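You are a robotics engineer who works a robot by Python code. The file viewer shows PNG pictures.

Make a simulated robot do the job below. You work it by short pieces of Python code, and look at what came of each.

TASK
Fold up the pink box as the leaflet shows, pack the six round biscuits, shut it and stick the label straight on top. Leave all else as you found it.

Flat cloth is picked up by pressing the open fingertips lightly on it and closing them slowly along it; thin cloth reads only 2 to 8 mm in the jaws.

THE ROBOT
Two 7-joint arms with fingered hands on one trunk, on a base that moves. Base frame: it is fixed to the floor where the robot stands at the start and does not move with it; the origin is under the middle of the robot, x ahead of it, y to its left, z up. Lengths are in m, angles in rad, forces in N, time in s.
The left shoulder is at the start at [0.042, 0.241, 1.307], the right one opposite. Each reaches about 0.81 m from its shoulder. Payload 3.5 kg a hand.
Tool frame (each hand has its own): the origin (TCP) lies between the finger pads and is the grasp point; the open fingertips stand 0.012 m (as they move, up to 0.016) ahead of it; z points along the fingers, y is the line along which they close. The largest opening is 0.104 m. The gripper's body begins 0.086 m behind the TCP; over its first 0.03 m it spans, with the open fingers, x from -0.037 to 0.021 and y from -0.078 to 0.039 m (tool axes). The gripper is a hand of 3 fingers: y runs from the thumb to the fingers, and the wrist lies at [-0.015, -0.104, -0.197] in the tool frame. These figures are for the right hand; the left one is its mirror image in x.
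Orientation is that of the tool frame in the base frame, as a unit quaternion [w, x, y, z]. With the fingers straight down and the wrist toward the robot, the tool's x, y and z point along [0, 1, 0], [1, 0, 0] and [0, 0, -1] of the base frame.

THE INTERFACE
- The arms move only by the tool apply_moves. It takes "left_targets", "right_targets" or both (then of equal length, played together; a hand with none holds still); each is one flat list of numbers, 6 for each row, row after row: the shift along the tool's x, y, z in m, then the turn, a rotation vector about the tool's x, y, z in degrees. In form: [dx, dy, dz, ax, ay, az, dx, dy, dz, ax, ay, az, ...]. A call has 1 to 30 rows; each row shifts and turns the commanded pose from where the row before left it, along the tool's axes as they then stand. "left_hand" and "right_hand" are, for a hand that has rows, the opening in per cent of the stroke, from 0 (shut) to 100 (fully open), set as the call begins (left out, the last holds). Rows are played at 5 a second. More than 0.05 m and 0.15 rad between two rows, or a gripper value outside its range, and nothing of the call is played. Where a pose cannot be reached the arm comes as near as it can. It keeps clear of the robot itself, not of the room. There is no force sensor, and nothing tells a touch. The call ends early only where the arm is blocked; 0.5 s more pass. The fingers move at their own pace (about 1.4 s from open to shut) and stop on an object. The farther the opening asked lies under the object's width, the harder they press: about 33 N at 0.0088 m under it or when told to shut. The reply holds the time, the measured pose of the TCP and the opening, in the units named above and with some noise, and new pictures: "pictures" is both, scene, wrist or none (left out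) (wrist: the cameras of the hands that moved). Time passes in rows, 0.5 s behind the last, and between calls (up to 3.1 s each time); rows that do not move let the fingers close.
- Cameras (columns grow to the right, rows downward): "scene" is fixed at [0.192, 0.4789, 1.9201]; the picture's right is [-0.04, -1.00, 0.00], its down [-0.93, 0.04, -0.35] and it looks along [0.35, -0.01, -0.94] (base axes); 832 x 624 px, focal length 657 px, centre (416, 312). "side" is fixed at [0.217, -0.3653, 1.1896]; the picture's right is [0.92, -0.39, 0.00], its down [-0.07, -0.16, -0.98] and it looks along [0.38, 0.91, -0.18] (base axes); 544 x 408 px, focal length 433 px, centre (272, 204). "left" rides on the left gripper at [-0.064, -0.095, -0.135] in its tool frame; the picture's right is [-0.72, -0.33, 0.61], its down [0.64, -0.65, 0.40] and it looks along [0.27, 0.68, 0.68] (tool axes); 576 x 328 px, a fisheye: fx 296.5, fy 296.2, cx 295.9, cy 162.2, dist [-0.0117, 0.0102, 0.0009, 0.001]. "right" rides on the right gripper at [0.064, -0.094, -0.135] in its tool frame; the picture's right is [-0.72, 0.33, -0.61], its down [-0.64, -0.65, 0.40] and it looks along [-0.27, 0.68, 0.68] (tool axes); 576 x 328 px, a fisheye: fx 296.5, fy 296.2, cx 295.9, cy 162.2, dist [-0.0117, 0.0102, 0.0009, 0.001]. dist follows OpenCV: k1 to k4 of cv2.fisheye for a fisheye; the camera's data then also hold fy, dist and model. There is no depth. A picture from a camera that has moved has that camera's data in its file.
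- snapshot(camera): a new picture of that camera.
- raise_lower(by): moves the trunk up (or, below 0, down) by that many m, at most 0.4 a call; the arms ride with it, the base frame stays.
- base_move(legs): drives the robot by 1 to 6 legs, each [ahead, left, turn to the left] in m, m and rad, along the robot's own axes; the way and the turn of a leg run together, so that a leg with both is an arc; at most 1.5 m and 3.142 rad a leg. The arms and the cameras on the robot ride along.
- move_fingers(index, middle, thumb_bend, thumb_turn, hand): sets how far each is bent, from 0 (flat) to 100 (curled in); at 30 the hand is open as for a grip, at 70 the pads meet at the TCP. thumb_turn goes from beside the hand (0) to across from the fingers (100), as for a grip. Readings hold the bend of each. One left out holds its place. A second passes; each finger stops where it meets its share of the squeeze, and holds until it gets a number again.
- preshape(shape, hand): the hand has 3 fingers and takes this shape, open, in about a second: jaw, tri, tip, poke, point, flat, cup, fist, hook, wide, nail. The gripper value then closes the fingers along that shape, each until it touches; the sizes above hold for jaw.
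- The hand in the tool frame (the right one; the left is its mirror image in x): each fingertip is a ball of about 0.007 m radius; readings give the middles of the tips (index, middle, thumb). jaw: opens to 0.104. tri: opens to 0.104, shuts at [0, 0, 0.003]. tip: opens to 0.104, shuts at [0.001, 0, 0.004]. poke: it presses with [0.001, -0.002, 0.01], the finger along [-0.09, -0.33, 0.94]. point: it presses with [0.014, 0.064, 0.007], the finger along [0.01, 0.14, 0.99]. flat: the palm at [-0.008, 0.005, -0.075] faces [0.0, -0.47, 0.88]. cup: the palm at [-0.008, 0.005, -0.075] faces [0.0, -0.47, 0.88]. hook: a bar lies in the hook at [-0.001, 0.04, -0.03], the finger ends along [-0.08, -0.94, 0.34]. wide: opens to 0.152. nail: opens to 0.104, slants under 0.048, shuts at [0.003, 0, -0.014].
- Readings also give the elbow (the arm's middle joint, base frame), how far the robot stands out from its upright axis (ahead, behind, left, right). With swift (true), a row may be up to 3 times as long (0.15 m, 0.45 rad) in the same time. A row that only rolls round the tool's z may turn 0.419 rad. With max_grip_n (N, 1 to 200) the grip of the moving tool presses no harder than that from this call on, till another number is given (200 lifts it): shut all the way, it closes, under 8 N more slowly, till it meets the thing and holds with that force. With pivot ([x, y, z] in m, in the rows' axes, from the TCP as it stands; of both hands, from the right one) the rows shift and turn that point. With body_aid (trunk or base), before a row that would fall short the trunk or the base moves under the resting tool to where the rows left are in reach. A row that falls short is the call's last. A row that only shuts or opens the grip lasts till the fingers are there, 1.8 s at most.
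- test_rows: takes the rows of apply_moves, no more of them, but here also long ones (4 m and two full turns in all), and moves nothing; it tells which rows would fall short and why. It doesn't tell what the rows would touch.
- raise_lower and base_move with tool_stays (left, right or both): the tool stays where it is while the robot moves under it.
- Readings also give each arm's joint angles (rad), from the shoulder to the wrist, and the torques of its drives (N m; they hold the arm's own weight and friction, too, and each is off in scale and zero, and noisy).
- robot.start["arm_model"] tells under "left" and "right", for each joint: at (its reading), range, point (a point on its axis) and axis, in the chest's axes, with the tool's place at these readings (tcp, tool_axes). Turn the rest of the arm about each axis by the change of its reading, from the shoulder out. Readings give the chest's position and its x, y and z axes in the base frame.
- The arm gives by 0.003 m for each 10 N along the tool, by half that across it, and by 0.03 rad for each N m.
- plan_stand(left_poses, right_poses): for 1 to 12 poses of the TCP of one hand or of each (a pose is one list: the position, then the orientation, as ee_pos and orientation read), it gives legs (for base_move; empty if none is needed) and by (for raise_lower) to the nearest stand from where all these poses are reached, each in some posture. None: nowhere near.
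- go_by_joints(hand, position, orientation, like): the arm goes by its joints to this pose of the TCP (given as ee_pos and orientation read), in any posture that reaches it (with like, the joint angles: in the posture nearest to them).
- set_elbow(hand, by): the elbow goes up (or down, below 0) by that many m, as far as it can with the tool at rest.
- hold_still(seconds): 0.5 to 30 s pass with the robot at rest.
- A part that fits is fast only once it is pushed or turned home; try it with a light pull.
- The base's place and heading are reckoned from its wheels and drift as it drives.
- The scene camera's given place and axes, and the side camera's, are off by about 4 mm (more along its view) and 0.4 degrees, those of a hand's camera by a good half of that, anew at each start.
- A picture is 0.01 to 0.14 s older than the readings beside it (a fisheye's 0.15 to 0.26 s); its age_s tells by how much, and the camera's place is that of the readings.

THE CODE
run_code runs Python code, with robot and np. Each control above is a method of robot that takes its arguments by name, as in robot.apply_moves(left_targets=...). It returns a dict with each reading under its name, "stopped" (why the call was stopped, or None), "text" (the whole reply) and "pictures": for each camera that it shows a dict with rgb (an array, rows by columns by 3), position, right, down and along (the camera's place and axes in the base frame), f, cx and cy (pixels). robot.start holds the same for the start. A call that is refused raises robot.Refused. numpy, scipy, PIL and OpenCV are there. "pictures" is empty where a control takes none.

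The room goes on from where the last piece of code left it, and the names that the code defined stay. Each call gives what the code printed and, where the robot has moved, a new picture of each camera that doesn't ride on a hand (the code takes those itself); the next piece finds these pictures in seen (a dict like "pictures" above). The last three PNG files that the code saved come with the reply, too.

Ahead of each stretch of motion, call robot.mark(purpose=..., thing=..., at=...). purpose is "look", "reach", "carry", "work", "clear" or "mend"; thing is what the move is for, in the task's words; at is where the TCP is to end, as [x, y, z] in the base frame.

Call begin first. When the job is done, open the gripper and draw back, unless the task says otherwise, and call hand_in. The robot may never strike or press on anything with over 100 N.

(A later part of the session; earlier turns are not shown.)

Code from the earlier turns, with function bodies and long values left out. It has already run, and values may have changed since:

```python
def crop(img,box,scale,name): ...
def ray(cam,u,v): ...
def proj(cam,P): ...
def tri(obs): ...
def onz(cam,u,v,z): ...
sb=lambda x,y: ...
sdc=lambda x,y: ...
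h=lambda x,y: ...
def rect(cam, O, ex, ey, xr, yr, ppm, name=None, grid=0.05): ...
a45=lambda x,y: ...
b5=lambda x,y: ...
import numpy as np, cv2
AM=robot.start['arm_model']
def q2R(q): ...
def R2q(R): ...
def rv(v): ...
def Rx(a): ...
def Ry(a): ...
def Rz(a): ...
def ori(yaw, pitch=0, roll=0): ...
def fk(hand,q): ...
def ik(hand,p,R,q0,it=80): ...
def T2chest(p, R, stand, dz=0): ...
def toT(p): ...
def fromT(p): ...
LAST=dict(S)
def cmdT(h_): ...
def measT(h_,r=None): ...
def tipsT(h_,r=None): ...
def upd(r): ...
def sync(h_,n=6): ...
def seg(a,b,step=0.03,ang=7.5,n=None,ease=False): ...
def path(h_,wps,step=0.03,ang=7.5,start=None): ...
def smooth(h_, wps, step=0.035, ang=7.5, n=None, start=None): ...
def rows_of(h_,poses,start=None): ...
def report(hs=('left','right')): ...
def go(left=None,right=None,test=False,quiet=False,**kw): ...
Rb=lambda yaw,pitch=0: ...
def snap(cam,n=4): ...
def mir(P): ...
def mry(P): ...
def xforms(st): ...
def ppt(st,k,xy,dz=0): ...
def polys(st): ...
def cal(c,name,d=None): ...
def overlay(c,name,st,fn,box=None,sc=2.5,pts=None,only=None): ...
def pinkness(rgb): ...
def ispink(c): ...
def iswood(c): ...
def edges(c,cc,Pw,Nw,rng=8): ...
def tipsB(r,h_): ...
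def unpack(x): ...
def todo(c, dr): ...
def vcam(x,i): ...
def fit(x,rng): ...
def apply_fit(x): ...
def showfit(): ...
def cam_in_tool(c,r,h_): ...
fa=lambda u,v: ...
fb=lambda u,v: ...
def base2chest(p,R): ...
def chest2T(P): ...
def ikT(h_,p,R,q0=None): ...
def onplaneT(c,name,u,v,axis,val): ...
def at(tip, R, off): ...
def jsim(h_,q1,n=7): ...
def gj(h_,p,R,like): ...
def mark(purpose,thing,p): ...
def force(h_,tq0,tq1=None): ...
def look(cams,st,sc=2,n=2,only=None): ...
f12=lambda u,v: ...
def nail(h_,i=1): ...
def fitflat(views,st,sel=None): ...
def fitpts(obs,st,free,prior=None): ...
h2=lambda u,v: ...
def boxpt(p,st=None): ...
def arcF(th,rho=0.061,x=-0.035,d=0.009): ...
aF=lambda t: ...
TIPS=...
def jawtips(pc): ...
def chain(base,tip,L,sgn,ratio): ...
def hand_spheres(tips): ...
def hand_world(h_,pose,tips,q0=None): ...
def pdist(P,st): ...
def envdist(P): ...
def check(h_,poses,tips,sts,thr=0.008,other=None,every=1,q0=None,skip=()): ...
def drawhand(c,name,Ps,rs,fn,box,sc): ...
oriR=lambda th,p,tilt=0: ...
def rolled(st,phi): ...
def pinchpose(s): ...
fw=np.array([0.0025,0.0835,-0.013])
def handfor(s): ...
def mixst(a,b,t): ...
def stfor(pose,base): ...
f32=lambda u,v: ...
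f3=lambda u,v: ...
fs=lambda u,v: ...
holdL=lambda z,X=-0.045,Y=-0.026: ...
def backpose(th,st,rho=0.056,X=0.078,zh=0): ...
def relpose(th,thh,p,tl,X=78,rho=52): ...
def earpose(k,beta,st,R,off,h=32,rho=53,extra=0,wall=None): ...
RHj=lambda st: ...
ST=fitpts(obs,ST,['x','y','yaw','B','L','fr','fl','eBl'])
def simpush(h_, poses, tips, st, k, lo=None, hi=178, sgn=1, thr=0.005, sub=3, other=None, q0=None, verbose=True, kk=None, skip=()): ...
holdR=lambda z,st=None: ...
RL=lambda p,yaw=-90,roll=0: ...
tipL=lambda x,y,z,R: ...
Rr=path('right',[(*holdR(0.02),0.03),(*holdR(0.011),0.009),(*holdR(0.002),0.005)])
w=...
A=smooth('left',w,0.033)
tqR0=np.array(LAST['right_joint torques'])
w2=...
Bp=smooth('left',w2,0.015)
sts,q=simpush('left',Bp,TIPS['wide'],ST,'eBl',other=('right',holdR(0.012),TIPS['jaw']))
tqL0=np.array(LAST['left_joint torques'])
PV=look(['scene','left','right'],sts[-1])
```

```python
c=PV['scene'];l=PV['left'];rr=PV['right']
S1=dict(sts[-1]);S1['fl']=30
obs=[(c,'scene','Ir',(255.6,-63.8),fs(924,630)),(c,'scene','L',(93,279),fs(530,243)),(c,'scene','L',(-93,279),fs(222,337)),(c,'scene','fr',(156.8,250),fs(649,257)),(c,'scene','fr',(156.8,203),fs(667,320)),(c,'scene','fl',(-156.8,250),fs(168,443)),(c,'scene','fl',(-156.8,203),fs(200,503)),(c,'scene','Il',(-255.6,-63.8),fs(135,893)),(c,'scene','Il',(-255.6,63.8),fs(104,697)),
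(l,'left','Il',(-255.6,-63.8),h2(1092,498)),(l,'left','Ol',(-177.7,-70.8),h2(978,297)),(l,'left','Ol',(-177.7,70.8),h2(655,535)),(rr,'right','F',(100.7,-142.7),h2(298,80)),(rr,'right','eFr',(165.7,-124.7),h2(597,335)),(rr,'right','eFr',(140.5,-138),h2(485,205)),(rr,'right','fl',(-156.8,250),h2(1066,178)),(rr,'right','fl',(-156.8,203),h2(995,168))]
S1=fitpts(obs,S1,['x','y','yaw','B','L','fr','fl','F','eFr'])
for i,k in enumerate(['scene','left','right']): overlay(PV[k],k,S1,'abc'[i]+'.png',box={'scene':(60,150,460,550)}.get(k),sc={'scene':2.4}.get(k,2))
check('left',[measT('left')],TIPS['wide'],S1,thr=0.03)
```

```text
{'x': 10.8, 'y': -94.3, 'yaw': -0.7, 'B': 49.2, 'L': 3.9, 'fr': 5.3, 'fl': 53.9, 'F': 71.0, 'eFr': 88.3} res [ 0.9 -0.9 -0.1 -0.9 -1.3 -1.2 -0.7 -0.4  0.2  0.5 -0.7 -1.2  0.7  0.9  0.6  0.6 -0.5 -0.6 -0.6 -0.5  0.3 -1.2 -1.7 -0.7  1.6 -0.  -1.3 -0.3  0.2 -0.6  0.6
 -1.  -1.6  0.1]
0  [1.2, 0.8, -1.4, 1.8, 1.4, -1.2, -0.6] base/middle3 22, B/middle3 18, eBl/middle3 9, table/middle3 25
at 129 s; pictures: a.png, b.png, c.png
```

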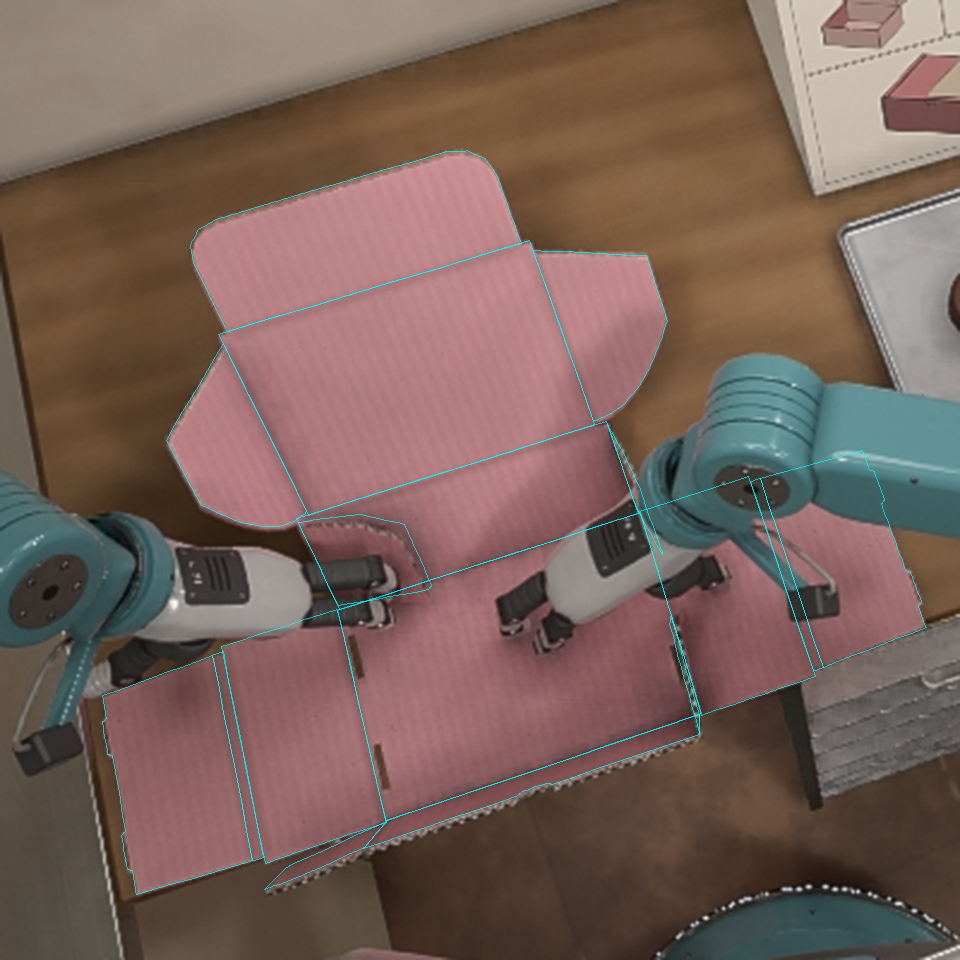

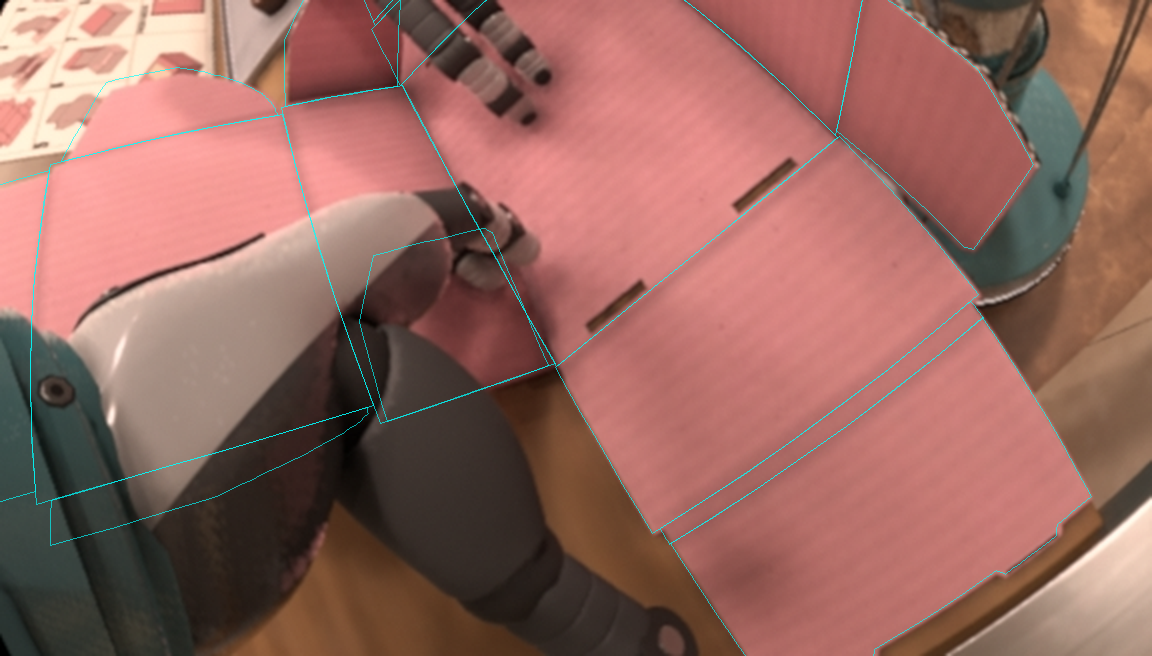

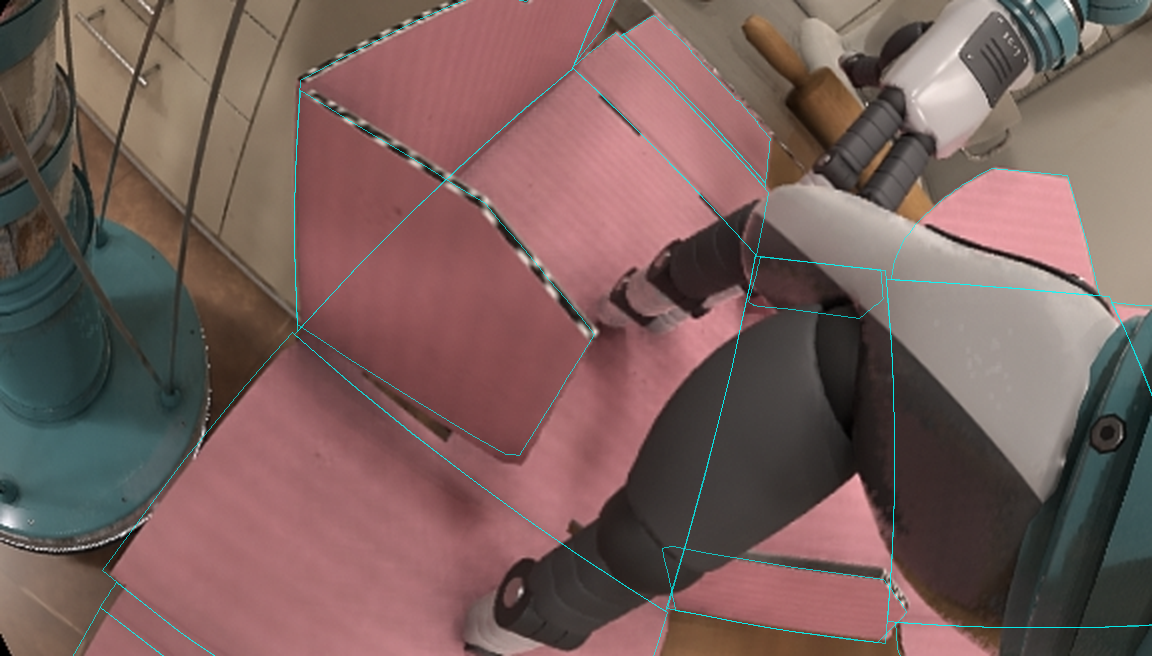

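```python
ST=dict(S1);ST['eBl']=152
RB=Rz(ST['yaw'])
C1=path('left',[(*earpose('eBl',169,ST,RL(-20),fw,h=19,rho=48,wall=47)[0],0.008)])
pR,RR_=cmdT('right');R1=seg((pR,RR_),(pR+[0,0,-0.003],RR_),n=1)
sts,q=simpush('left',C1,TIPS['wide'],ST,'eBl')
S2=dict(ST);S2['eBl']=88
w=[tipL(-0.042,0.035,0.055,RL(-20)),tipL(-0.075,-0.035,0.098,RL(-20)),tipL(-0.135,-0.10,0.092,RL(-20)),tipL(-0.153,-0.116,0.062,RL(-20)),tipL(-0.153,-0.108,0.032,RL(-20))]
A=smooth('left',w,0.033,start=C1[-1])
q=check('left',A,TIPS['wide'],S2,other=('right',measT('right'),TIPS['jaw']))
w2=[earpose('eFl',b,S2,RL(p),fw,h=h,rho=rho)[0] for b,h,rho,p in((0,30,52,-20),(30,28,51,-20),(60,28,50,-20),(90,26,50,-20),(120,22,49,-20),(145,18,49,-20),(166,16,49,-20))]
Bp=smooth('left',w2,0.015,start=A[-1])
sts,q=simpush('left',Bp,TIPS['wide'],S2,'eFl',other=('right',measT('right'),TIPS['jaw']),q0=q)
```

```text
0 eBl 158   
1 eBl 164 middle3  
2 eBl 170 middle3  
q [1.19, 0.74, -1.37, 1.67, 1.44, -1.27, -0.72]
0   
1   
2   
3   
4   
5   
6   
7   eFl/middle3 6
8  [0.8, 1.4, -1.2, 2.3, 1.3, -1.1, -0.7] eFl/middle2 -6
0 eFl 15   
1 eFl 28 middle1  
2 eFl 40 middle2  
3 eFl 51 middle2  
4 eFl 64 middle2  
5 eFl 78 middle2  
6 eFl 95 index2  
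7 eFl 113 index2  
8 eFl 130 index3  
9 eFl 148 index3  
10 eFl 165 index3  
q [1.05, 0.96, -1.37, 2.15, 1.26, -1.24, -0.44]
at 129 s; pictures: none, as the robot has not moved
```

```python
mark('work','pink box: fold the left back ear in',C1[-1][0])
go(left=C1,right=R1,quiet=True)
print(force('left',tqL0),force('right',tqR0))
w=[tipL(-0.042,0.035,0.055,RL(-20)),tipL(-0.075,-0.035,0.098,RL(-20)),tipL(-0.135,-0.10,0.092,RL(-20)),tipL(-0.153,-0.120,0.062,RL(-20)),tipL(-0.153,-0.114,0.032,RL(-20))]
A=smooth('left',w,0.033)
mark('reach','pink box: left front ear',A[-1][0])
go(left=A)
PV=look(['scene','left','right'],S2)
```

```text
[ 1.9  0.7 -3.7] [  2.9  -3.3 -19.2]
left tcp [-229.  -208.1   48.7] err [-2.5 -0.2  0.4] rot [0.1 0.2 0.2] w 0.1516 wide [14.0, 16.0, 0.0, 100.0]
   tips [[-146.3, -215.4, 33.1], [-146.5, -198.2, 32.8], [-302.4, -208.2, 91.9]] q [1.54, 1.39, -1.99, 2.35, 1.37, -0.99, -0.63] elb [-469.0, -347.0, 373.0]
at 133 s; pictures: scene, side, a.png, b.png, c.png
```

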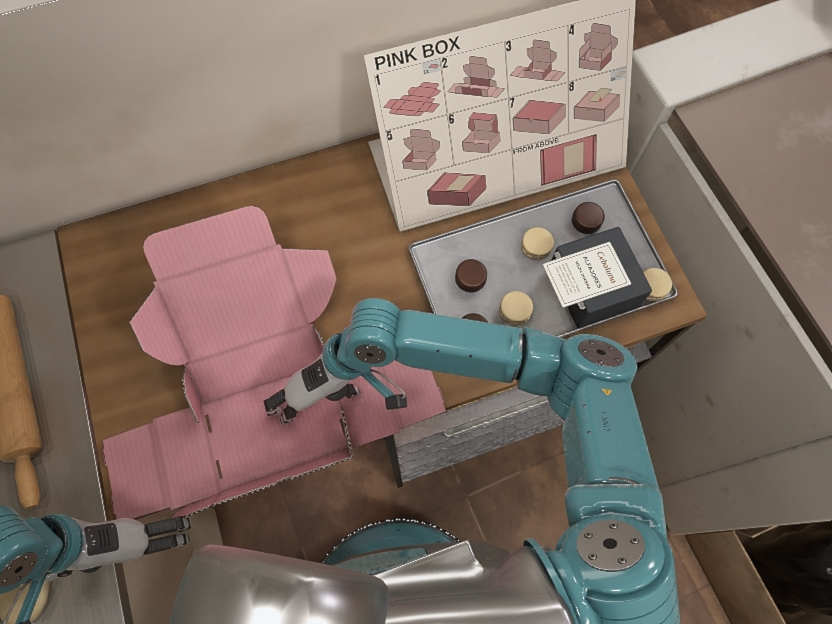

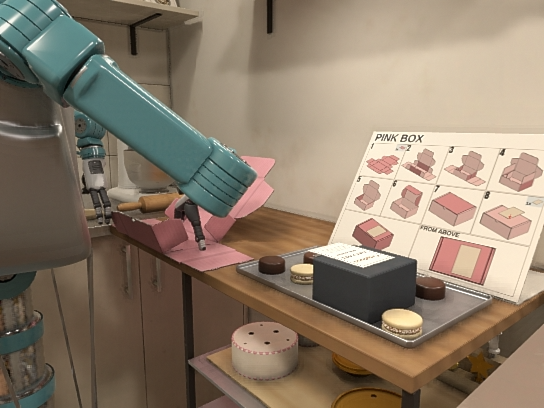

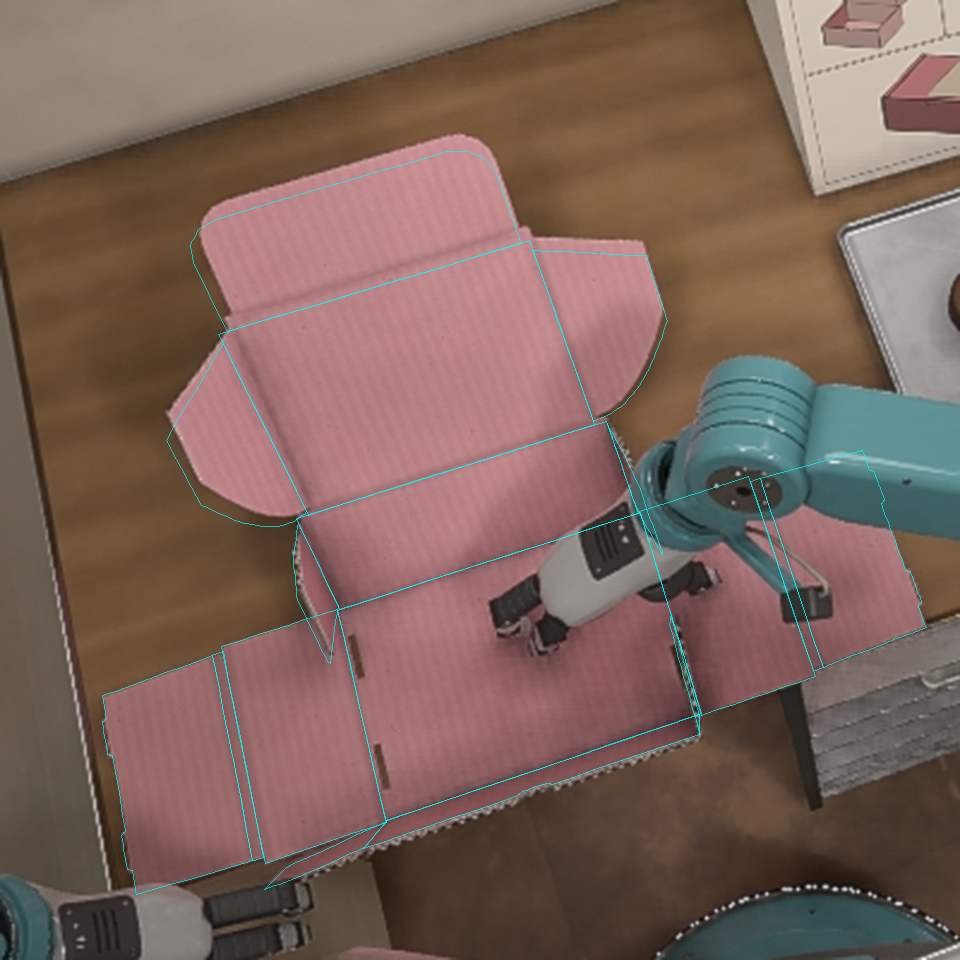

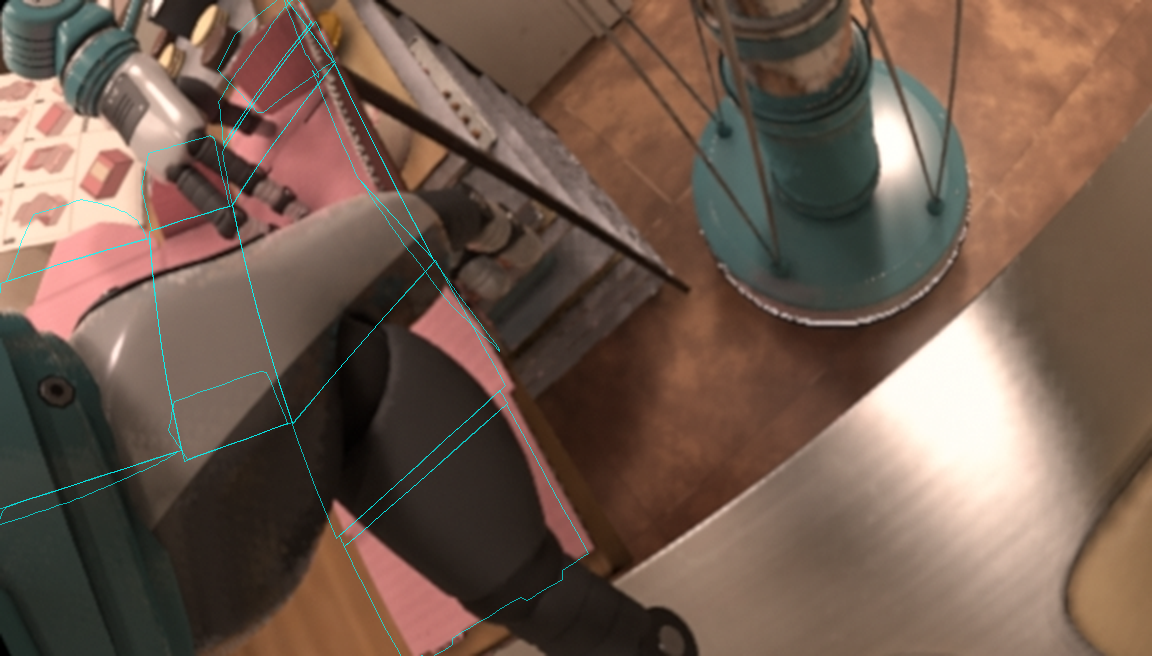

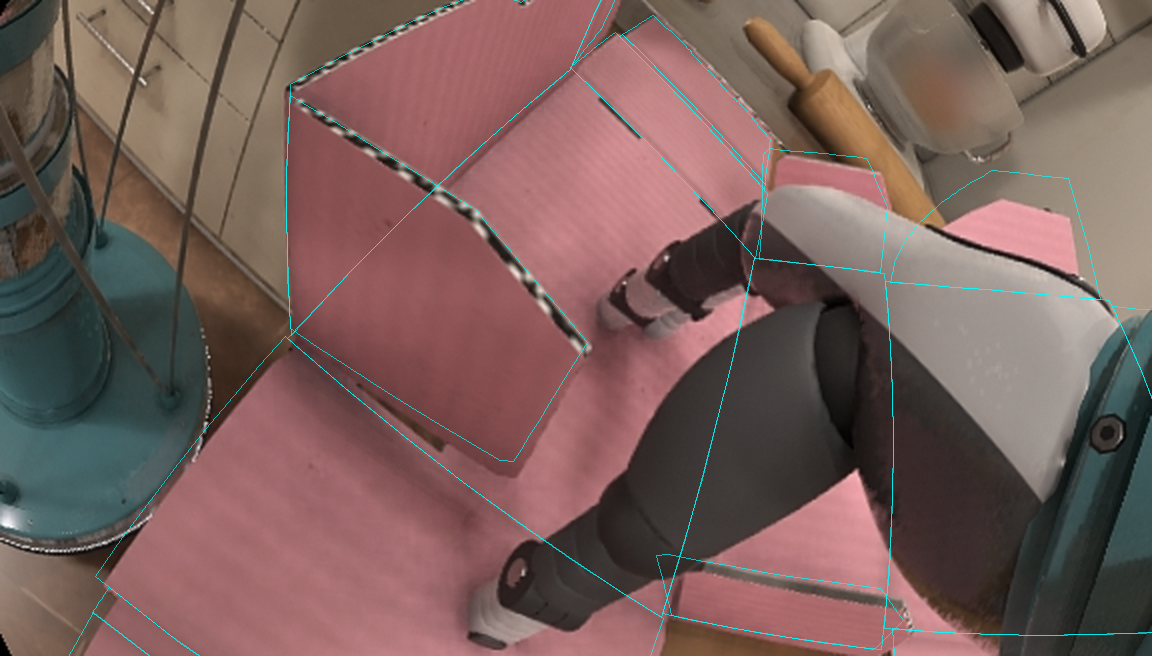

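```python
report(('right',))
ST.update(eBl=87,B=46,L=0)
w2=[earpose('eFl',b,ST,RL(p),fw,h=h,rho=rho,wall=wl)[0] for b,h,rho,p,wl in((0,30,53,-20,73),(30,28,52,-20,78),(60,27,51,-20,80),(90,25,50,-20,77),(120,22,49,-20,72))]
Bp=smooth('left',w2,0.015)
tqL0=np.array(LAST['left_joint torques'])
mark('work','pink box: fold the left front ear in',Bp[-1][0])
go(left=Bp)
print(force('left',tqL0))
S2=dict(ST);S2['eFl']=120
PV=look(['scene','left','right'],S2)
```

```text
right tcp [ 84.1 -87.   10.3] err [-5.5  1.9 11.3] rot [ 0.5  1.8 -0.1] w 0.1006 wide [32.0, 27.0, 32.0, 98.0]
   tips [[27.2, -92.5, 6.5], [18.9, -74.6, 8.7], [140.9, -87.2, 8.0]] q [0.84, 0.5, -1.17, 1.76, 1.22, -1.08, -0.55] elb [426.0, -225.0, 200.0]
left tcp [-160.7 -126.7   51. ] err [-1.3 -1.4 -1.3] rot [0.2 0.3 0. ] w 0.151 wide [15.0, 15.0, 0.0, 100.0]
   tips [[-79.1, -133.8, 34.5], [-77.5, -116.1, 33.4], [-234.0, -126.6, 94.4]] q [1.52, 1.02, -1.87, 2.1, 1.46, -1.0, -0.51] elb [-420.0, -246.0, 367.0]
[-0.9  0.6  7.5]
at 135 s; pictures: scene, side, a.png, b.png, c.png
```

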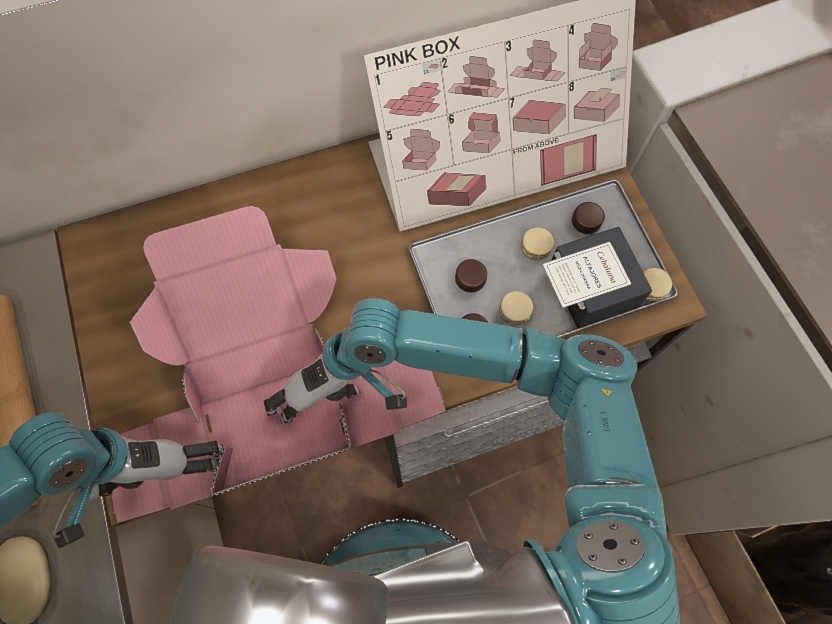

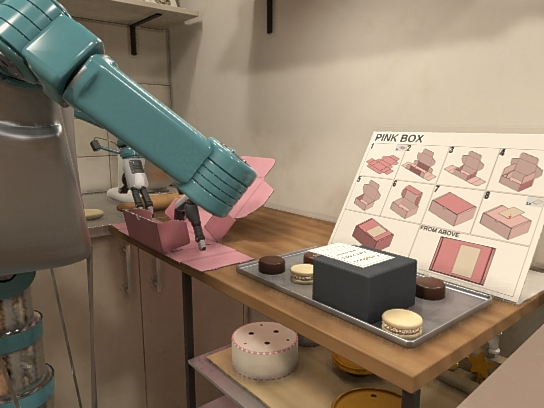

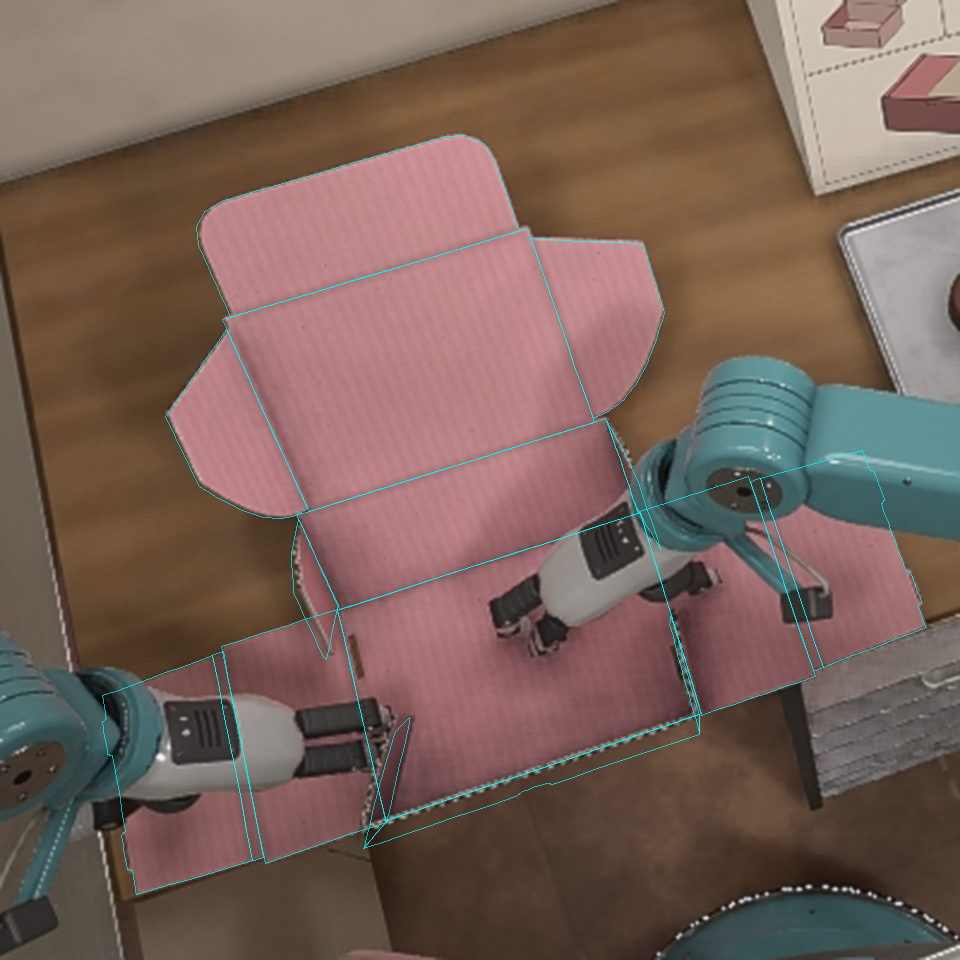

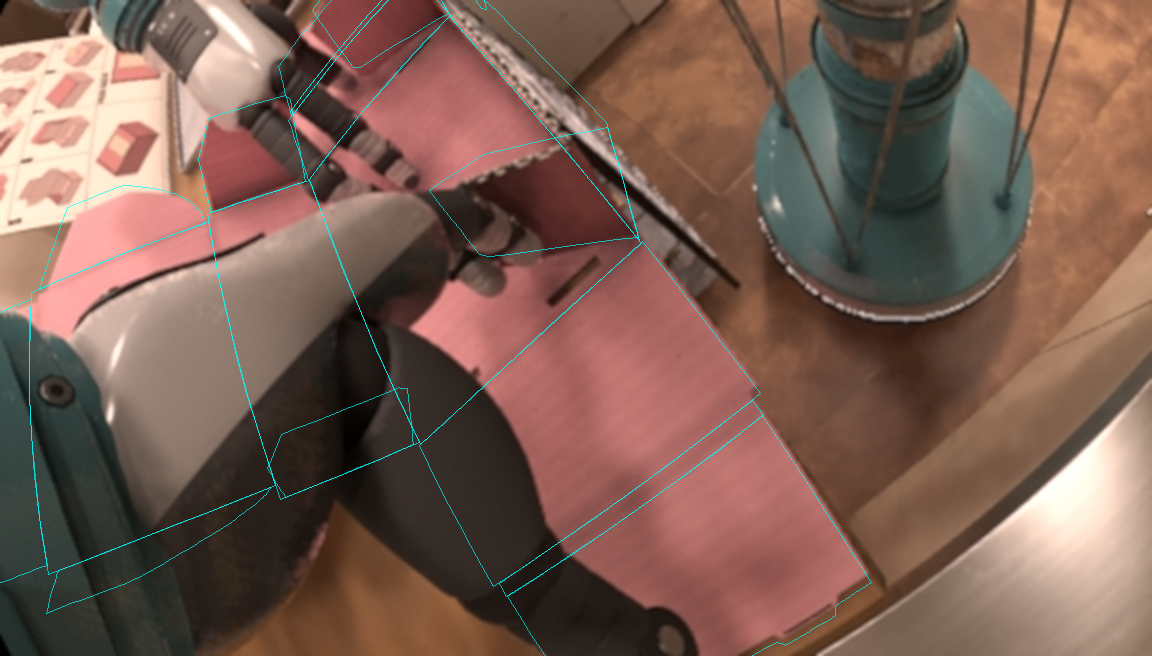

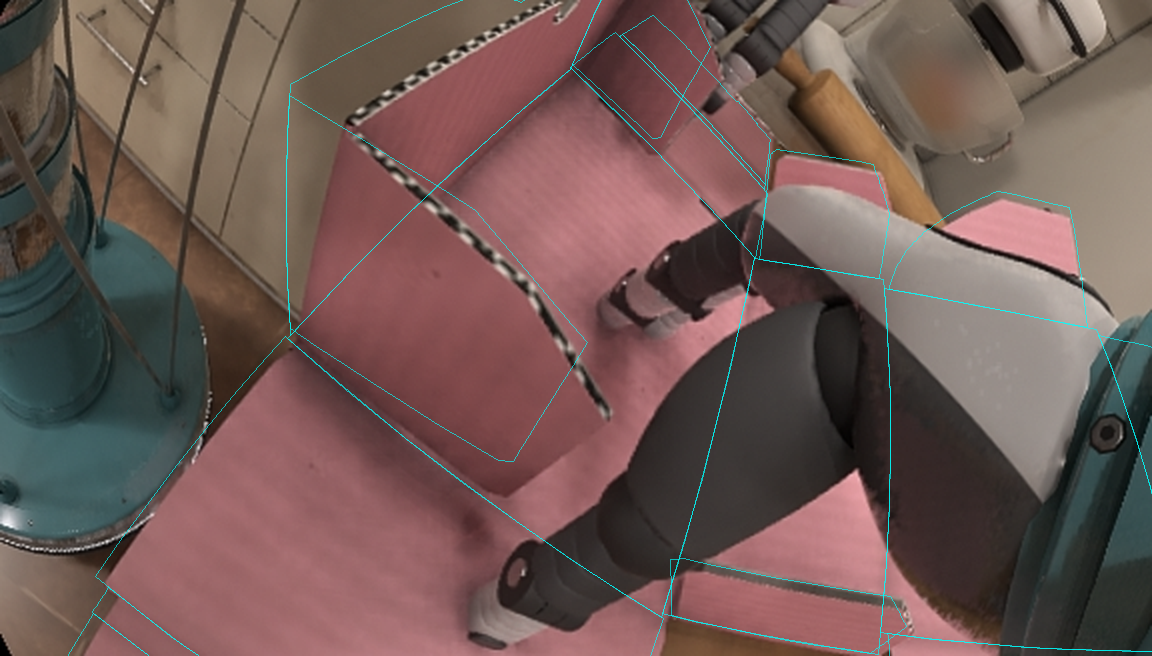

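```python
w2=[earpose('eFl',b,ST,RL(p),fw,h=h,rho=rho,wall=wl)[0] for b,h,rho,p,wl in((145,17,49,-20,72),(170,14,49,-20,69))]
Bp=smooth('left',w2,0.012)
S2=dict(ST);S2.update(eFl=120,F=70)
sts,q=simpush('left',Bp,TIPS['wide'],S2,'eFl',other=('right',measT('right'),TIPS['jaw']))
S2.update(eFl=88,F=73)
for p in (-20,-12,-6):
    w=[tipL(-0.030,-0.042,0.032,RL(p)),tipL(-0.010,-0.046,0.026,RL(p)),tipL(-0.008,-0.054,0.012,RL(p))]
    A=smooth('left',w,0.018,start=Bp[-1])
    check('left',A,TIPS['wide'],S2,other=('right',measT('right'),TIPS['jaw']),thr=0.012)
```

```text
0 eFl 133   
1 eFl 145 index3  
2 eFl 157 index3  
3 eFl 170 index3  
q [1.05, 0.95, -1.38, 2.16, 1.25, -1.24, -0.42]
0   
1   
2   
3  [1.1, 0.8, -1.4, 2.1, 1.2, -1.3, -0.3] base/middle3 4, F/index3 3, table/index3 6
0   
1   
2   
3  [0.9, 0.9, -1.3, 2.1, 1.2, -1.1, -0.4] base/middle3 4, F/index3 3, table/index3 6
0   
1   
2   
3  [0.8, 0.9, -1.2, 2.1, 1.3, -1.1, -0.6] base/middle3 4, F/index3 3, eFl/palm 8, table/index3 6
at 135 s; pictures: none, as the robot has not moved
```

```python
mark('work','pink box: fold the left front ear in',Bp[-1][0])
w=[tipL(-0.030,-0.040,0.030,RL(-20)),tipL(-0.010,-0.044,0.026,RL(-20)),tipL(-0.006,-0.053,0.012,RL(-20))]
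A=smooth('left',w,0.018,start=Bp[-1])
go(left=Bp+[Bp[-1]]+A,quiet=True)
pR,RR_=cmdT('right');pL,RL_=cmdT('left')
up=(np.array([pR[0]-0.002,pR[1],0.018]),RR_)
Rr=seg((pR,RR_),up,n=2);Rr+=seg(up,(up[0]+[0,-0.019,0],RR_),n=4)
Ll=[(pL,RL_)]*2+seg((pL,RL_),(pL+[0,-0.0225,0],RL_),n=4)
mark('work','pink box: draw it to the table edge',Ll[-1][0])
go(left=Ll,right=Rr)
S2.update(y=ST['y']-19)
PV=look(['scene','left','right'],S2)
```

```text
left tcp [ -80.2 -170.1   26.4] err [-1.5  1.1 -1.9] rot [ 0.  -0.1  0.1] w 0.1521 wide [15.0, 16.0, 0.0, 100.0]
   tips [[1.3, -176.7, 12.2], [3.2, -160.1, 10.7], [-153.9, -170.0, 69.2]] q [1.44, 0.79, -1.91, 2.2, 1.2, -0.98, -0.1] elb [-371.0, -204.0, 341.0]
right tcp [  87.1 -107.6   17.9] err [-0.5  0.3 -0.1] rot [-0.1  0.1 -0.1] w 0.1026 wide [33.0, 30.0, 30.0, 97.0]
   tips [[32.7, -112.9, 12.3], [29.0, -96.5, 12.3], [146.7, -107.1, 16.8]] q [0.83, 0.52, -1.18, 1.85, 1.17, -1.12, -0.46] elb [431.0, -222.0, 202.0]
at 140 s; pictures: scene, side, a.png, b.png, c.png
```

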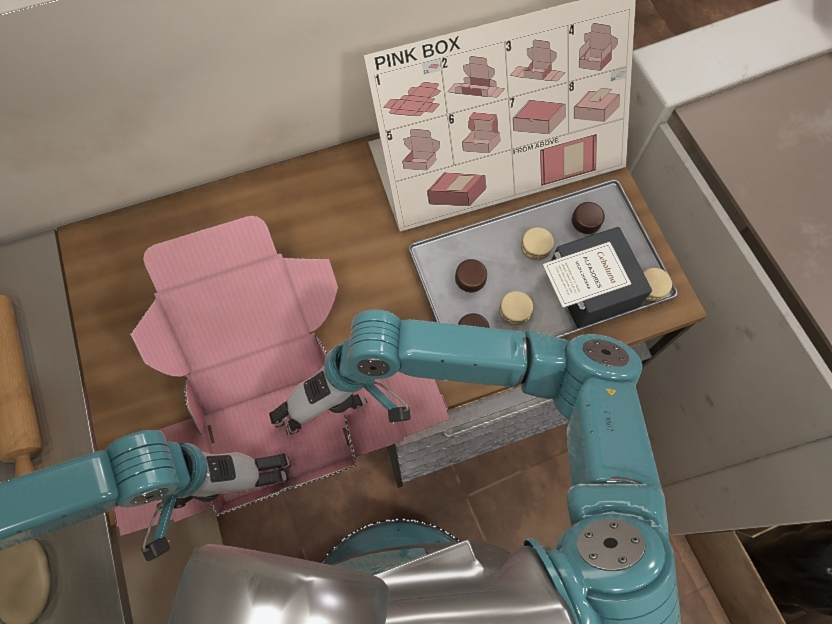

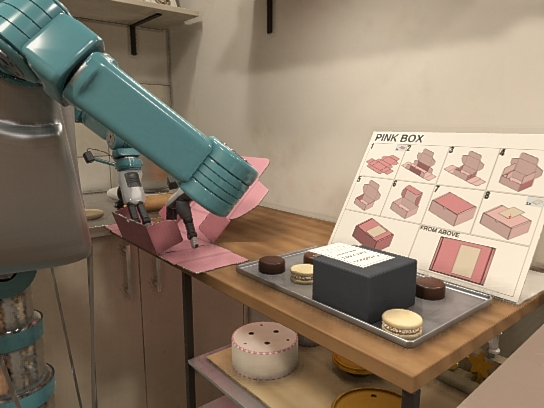

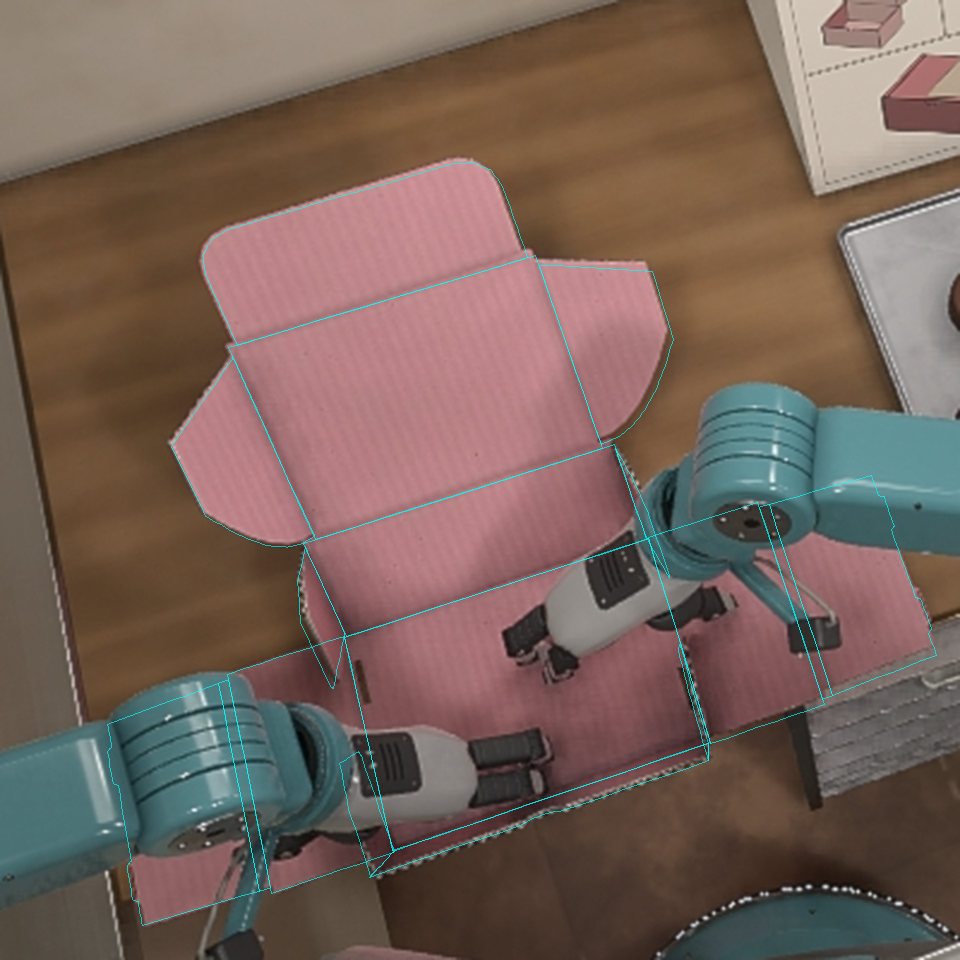

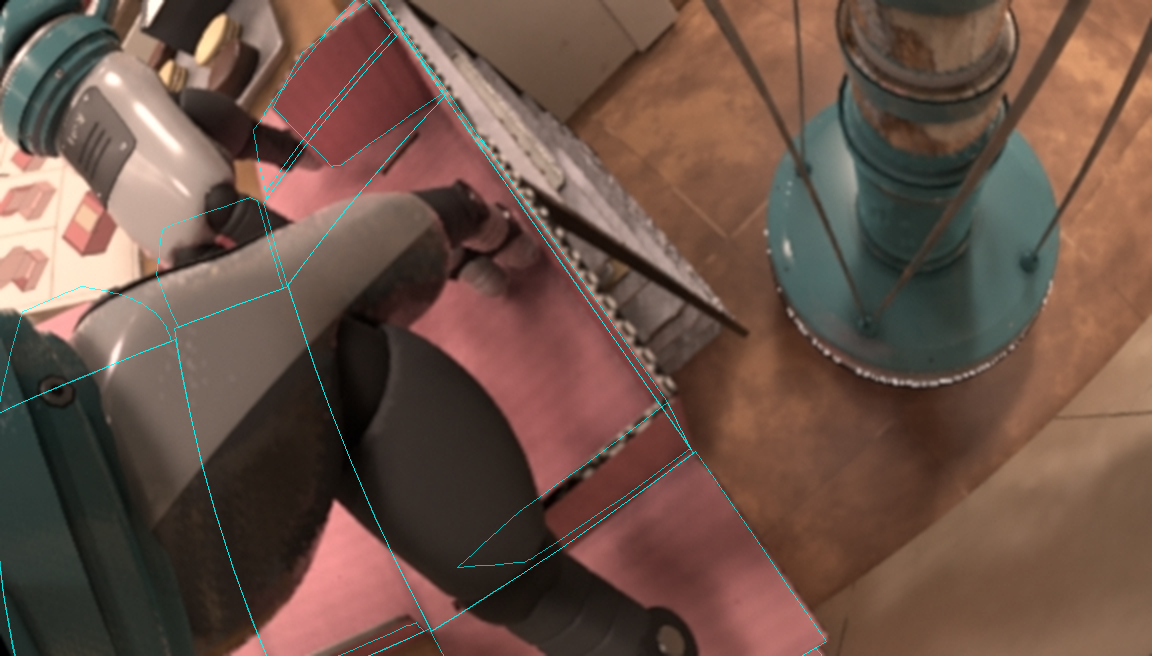

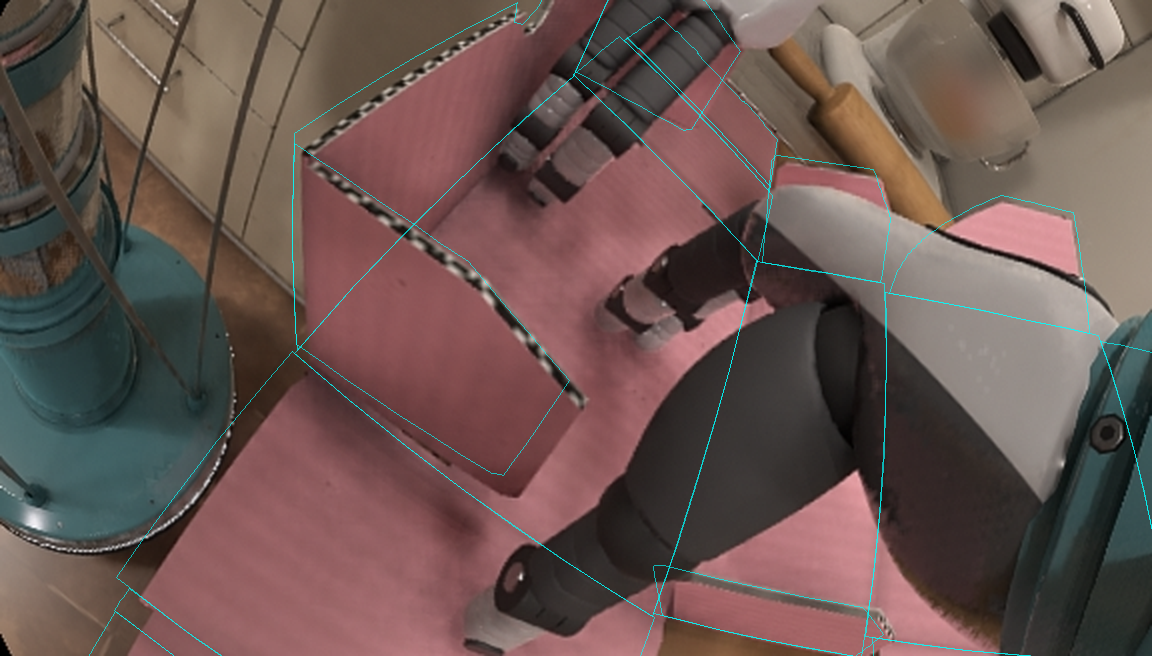

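```python
c=PV['scene'];l=PV['left'];rr=PV['right']
obs=[(c,'scene','Ir',(255.6,-63.8),fs(933,651)),(c,'scene','L',(93,279),fs(531,251)),(c,'scene','L',(-93,279),fs(227,346)),(c,'scene','Il',(-255.6,-63.8),fs(144,923)),(c,'scene','F',(100.7,-142.7),fs(708,757)),(c,'scene','F',(-100.7,-142.7),fs(373,875)),
(l,'left','Ol',(-177.7,-70.8),h2(827,638)),(l,'left','Ol',(-102,-70.8),h2(694,451)),(rr,'right','F',(100.7,-142.7),h2(303,152)),(rr,'right','eFr',(165.7,-124.7),h2(586,405))]
S2=fitpts(obs,S2,['x','y','yaw','B','L','F','eFr'])
ST=dict(S2);RB=Rz(ST['yaw'])
print(np.round(AM['left']['range'],2).tolist())
for k,xy in (('Ol',(-150,-70.8)),('Il',(-220,-65)),('Or',(150,-70.8))): print(k,ppt(ST,k,xy).round(4))
# table edge from the left camera
for uv in ((748,333),(600,232)): print(onplaneT(l,'left',*h2(*uv),2,-0.002))
for uv in ((935,620),(957,613)): print(onplaneT(c,'scene',*fs(*uv),2,-0.002))
q0=LAST['left_joint angles']
for yaw in (-20,-35,-50,-65):
  for p in (10,20,30):
    for ro in (-40,-20,0,20):
        R=ori(yaw,p,ro)
        pose=at([-0.15,-0.174,-0.016],R,fw)
        nm,P,r,q,e=hand_world('left',pose,TIPS['wide'],q0)
        i3=[i for i,n in enumerate(nm) if n=='middle3'];d=P[i3[-1]]-P[i3[0]]
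        sl=np.degrees(np.arctan2(d[1],-d[2]))
        E=envdist(P);m=np.array([not(n.endswith('3') and n[0] in 'im') for n in nm])
        if sl>38: print(yaw,p,ro,'slant %.0f'%sl,'e %.3f'%e,'table %.0f torso %.0f'%(((E['table']-r)[m]).min()*1000,(E['torso']-r).min()*1000),np.round(q,1).tolist())
```

```text
{'x': 11.0, 'y': -111.1, 'yaw': 0.1, 'B': 55.0, 'L': -17.4, 'F': 73.5, 'eFr': 87.3} res [ 0.8 -2.  -0.4 -0.   0.   0.1  0.2  1.9  0.2 -1.6 -0.5 -0.6 -0.9  0.1 -1.2 -0.5  1.3 -0.2 -2.  -1.1]
[[-1.15, 2.97], [-0.4, 2.57], [-2.57, 2.57], [0.03, 2.51], [-2.86, 2.86], [-2.01, 2.01], [-3.0, 3.0]]
Ol [-0.1389 -0.1822  0.    ]
Il [-0.2089 -0.1765  0.    ]
Or [ 0.1611 -0.1816  0.    ]
[-0.0723 -0.2195 -0.002 ]
[-0.0069 -0.2015 -0.002 ]
[ 0.273  -0.1582 -0.002 ]
[ 0.2881 -0.1586 -0.002 ]
-20 20 20 slant 43 e 0.000 table 20 torso 10 [-0.1, 1.1, -1.3, 2.2, -1.1, -1.2, 1.5]
-20 30 -40 slant 43 e 0.000 table -53 torso 111 [0.2, 1.2, -1.5, 1.7, 0.7, 0.8, 0.5]
-20 30 -20 slant 44 e 0.000 table -22 torso 106 [-0.8, 0.6, -0.0, 1.9, -0.6, 0.4, 1.2]
-20 30 0 slant 48 e 0.000 table -9 torso 56 [-0.1, 1.2, -1.3, 2.0, -1.5, -0.9, 2.2]
-20 30 20 slant 53 e 0.000 table 22 torso 11 [-0.2, 1.0, -1.3, 2.1, -1.4, -1.2, 1.7]
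-35 20 20 slant 42 e 0.000 table 14 torso 73 [-0.0, 1.2, -1.4, 2.2, -1.2, -0.9, 1.6]
-35 30 0 slant 43 e 0.000 table -14 torso 118 [0.0, 1.3, -1.4, 2.0, -1.8, -0.7, 2.5]
-35 30 20 slant 51 e 0.000 table -16 torso 74 [-0.1, 1.2, -1.4, 2.0, -1.5, -1.0, 1.9]
-50 20 20 slant 40 e 0.000 table -79 torso 118 [0.1, 1.4, -1.4, 2.1, -1.4, -0.6, 1.8]
-50 30 20 slant 48 e 0.000 table -21 torso 120 [0.1, 1.3, -1.4, 1.9, -1.8, -0.8, 2.2]
-65 30 20 slant 42 e 0.000 table -106 torso 134 [-0.4, 1.2, -0.7, 1.8, 0.5, 0.5, -0.2]
at 140 s; pictures: none, as the robot has not moved
```

```python
ST.update(B=47,L=-2,fr=1,F=75,eFl=90,eFr=88)
RT=lambda th,p,yaw=-90:RB@Rx(th)@ori(yaw,p)
holdR=lambda z,st=None:(boxpt([0.080,0.006,z],st),RHj(st or ST))
Rr=path('right',[(*holdR(0.011),0.009),(*holdR(0.001),0.005)])
oth=('right',holdR(0.011),TIPS['jaw'])
w=[tipL(-0.010,-0.050,0.055,RT(0,-18)),tipL(-0.025,-0.075,0.092,RT(4,-15)),tipL(-0.042,-0.110,0.085,RT(9,-15)),tipL(-0.05,-0.116,0.058,RT(12,-15))]
A=smooth('left',w,0.028)
q=check('left',A,TIPS['wide'],ST,other=oth)
P1=seg(A[-1],tipL(-0.05,-0.0865,0.056,RT(12,-15)),0.011)
sts,q=simpush('left',P1,TIPS['wide'],ST,'F',q0=q,other=oth)
S2=dict(ST);S2['F']=78
w=[tipL(-0.075,-0.108,0.045,RT(20,-17)),tipL(-0.135,-0.108,0.005,RT(42,-24)),tipL(-0.156,-0.088,-0.024,RT(52,-26)),tipL(-0.158,-0.066,-0.030,RT(55,-26))]
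A2=smooth('left',w,0.028,start=P1[-1])
q=check('left',A2,TIPS['wide'],S2,other=oth,q0=q)
print(hand_world('left',A2[-1],TIPS['wide'])[1][[11,23,35]].round(4))
def sidept(th,rho,d,y,sx=-1):
    t=np.radians(th);return [sx*(0.102+rho*np.cos(t)+d*np.sin(t)),y,rho*np.sin(t)-d*np.cos(t)]
w=[tipL(*sidept(a,0.056,d,y),RT(th,p)) for a,d,y,th,p in ((10,0.02,-0.063,55,-24),(30,0.017,-0.060,52,-18),(55,0.013,-0.058,42,-12),(88,0.009,-0.056,28,-8))]
U=smooth('left',w,0.012,start=A2[-1])
sts,q=simpush('left',U,TIPS['wide'],S2,'Ol',q0=q,other=oth,kk=['Ol','Rl','Il'])
print(len(A),len(P1),len(A2),len(U))
```

```text
0   
1   
2   
3 IKERR 0.026 [1.1, 1.1, -1.4, 2.5, 1.2, -1.2, -0.1] 
4 IKERR 0.077 [1.0, 1.2, -1.3, 2.5, 1.0, -1.2, -0.1] 
5 IKERR 0.081 [0.8, 1.2, -1.3, 2.5, 0.8, -1.2, -0.2] 
0 F 75  IKERR 0.063 
1 F 81 middle3 IKERR 0.046 
2 F 90 middle3 IKERR 0.030 
q [0.77, 1.14, -1.21, 2.49, 0.91, -1.18, -0.25]
0 IKERR 0.093 [0.6, 1.3, -1.2, 2.5, 0.7, -1.1, -0.2] F/middle2 7
1 IKERR 0.127 [0.4, 1.4, -1.1, 2.5, 0.4, -1.0, -0.2] 
2 IKERR 0.130 [0.2, 1.4, -1.1, 2.5, 0.0, -1.0, -0.1] 
3 IKERR 0.097 [0.0, 1.4, -1.2, 2.5, -0.3, -1.0, 0.1] 
4 IKERR 0.038 [-0.1, 1.4, -1.2, 2.5, -0.6, -1.0, 0.2] 
5   
6  [-0.1, 1.3, -1.2, 2.3, -0.9, -0.9, 0.4] Ol/middle2 3, table/cam 3
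[[-0.146  -0.1826 -0.0363]
 [-0.1476 -0.1726 -0.0236]
 [-0.2966 -0.238   0.0104]]
0 Ol 9   
1 Ol 22 middle2  
2 Ol 33 middle2  
3 Ol 42 middle2  
4 Ol 51 middle2  
5 Ol 60 middle2  
6 Ol 68 middle2 IKERR 0.002 
7 Ol 76 middle2  
8 Ol 88 index3  eFl/index3 4
q [0.22, 1.5, -0.85, 2.48, 0.72, -0.56, -0.49]
6 3 7 9
at 140 s; pictures: none, as the robot has not moved
```

```python
def wd(h_,poses):
    sh=np.array([-0.173,-0.425,0.395]) if h_=='left' else np.array([0.307,-0.425,0.395])
    return [round(float(np.linalg.norm(p+R@np.array([0.015 if h_=='left' else -0.015,-0.104,-0.197])-sh)),3) for p,R in poses]
w=[tipL(-0.010,-0.050,0.055,RT(-4,-18)),tipL(-0.025,-0.075,0.090,RT(-12,-14)),tipL(-0.040,-0.112,0.084,RT(-19,-12)),tipL(-0.05,-0.118,0.060,RT(-20,-12))]
A=smooth('left',w,0.028);print(wd('left',A))
q=check('left',A,TIPS['wide'],ST,other=oth)
P1=seg(A[-1],tipL(-0.05,-0.090,0.056,RT(-12,-12)),0.011);print(wd('left',P1))
sts,q=simpush('left',P1,TIPS['wide'],ST,'F',q0=q,other=oth)
w=[tipL(-0.075,-0.112,0.045,RT(-10,-12)),tipL(-0.125,-0.110,0.012,RT(5,-14)),tipL(-0.155,-0.098,-0.022,RT(30,-22)),tipL(-0.160,-0.080,-0.032,RT(46,-25)),tipL(-0.160,-0.066,-0.032,RT(52,-25))]
A2=smooth('left',w,0.028,start=P1[-1]);print(wd('left',A2))
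q=check('left',A2,TIPS['wide'],S2,other=oth,q0=q)
w=[tipL(*sidept(a,0.058,d,y),RT(th,p)) for a,d,y,th,p in ((10,0.02,-0.063,52,-20),(30,0.017,-0.059,46,-12),(55,0.013,-0.055,34,-6),(88,0.009,-0.050,15,-2))]
U=smooth('left',w,0.012,start=A2[-1]);print(wd('left',U))
sts,q=simpush('left',U,TIPS['wide'],S2,'Ol',q0=q,other=oth,kk=['Ol','Rl','Il'])
r=go(left=A+P1+A2,test=True)
```

```text
[0.316, 0.318, 0.312, 0.306, 0.304, 0.312]
0   
1   
2   
3   
4   
5  [1.0, 1.1, -1.3, 2.2, 1.6, -1.3, -0.5] F/middle2 5
[0.311, 0.31, 0.309]
0 F 78   
1 F 85 middle2  
2 F 92 middle2  
q [0.97, 1.06, -1.28, 2.22, 1.52, -1.22, -0.47]
[0.29, 0.278, 0.268, 0.257, 0.247, 0.241, 0.24, 0.248, 0.262, 0.281]
0   F/middle2 1
1   F/middle1 2, eFl/middle1 3
2   
3   
4   
5   
6 IKERR 0.003 [0.1, 1.5, -1.1, 2.5, -0.0, -0.8, -0.0] 
7   
8   
9  [-0.1, 1.3, -1.2, 2.3, -0.8, -0.9, 0.3] Ol/middle2 3, table/thumb3 4
[0.277, 0.273, 0.271, 0.271, 0.269, 0.271, 0.274, 0.282, 0.293]
0 Ol 9   
1 Ol 22 middle2  
2 Ol 34 middle2  
3 Ol 41 middle2  
4 Ol 51 middle1  
5 Ol 59 middle1  
6 Ol 67 middle2  
7 Ol 76 index2  
8 Ol 88 index3  eFl/index3 4
q [0.25, 1.39, -0.71, 2.29, 1.41, -0.72, -0.97]
every row is in reach
left fingertips at the last pose, as now bent (base frame): [[0.265, 0.82, 0.874], [0.277, 0.823, 0.886], [0.171, 0.948, 0.923]]
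at 140 s; pictures: scene, side
```

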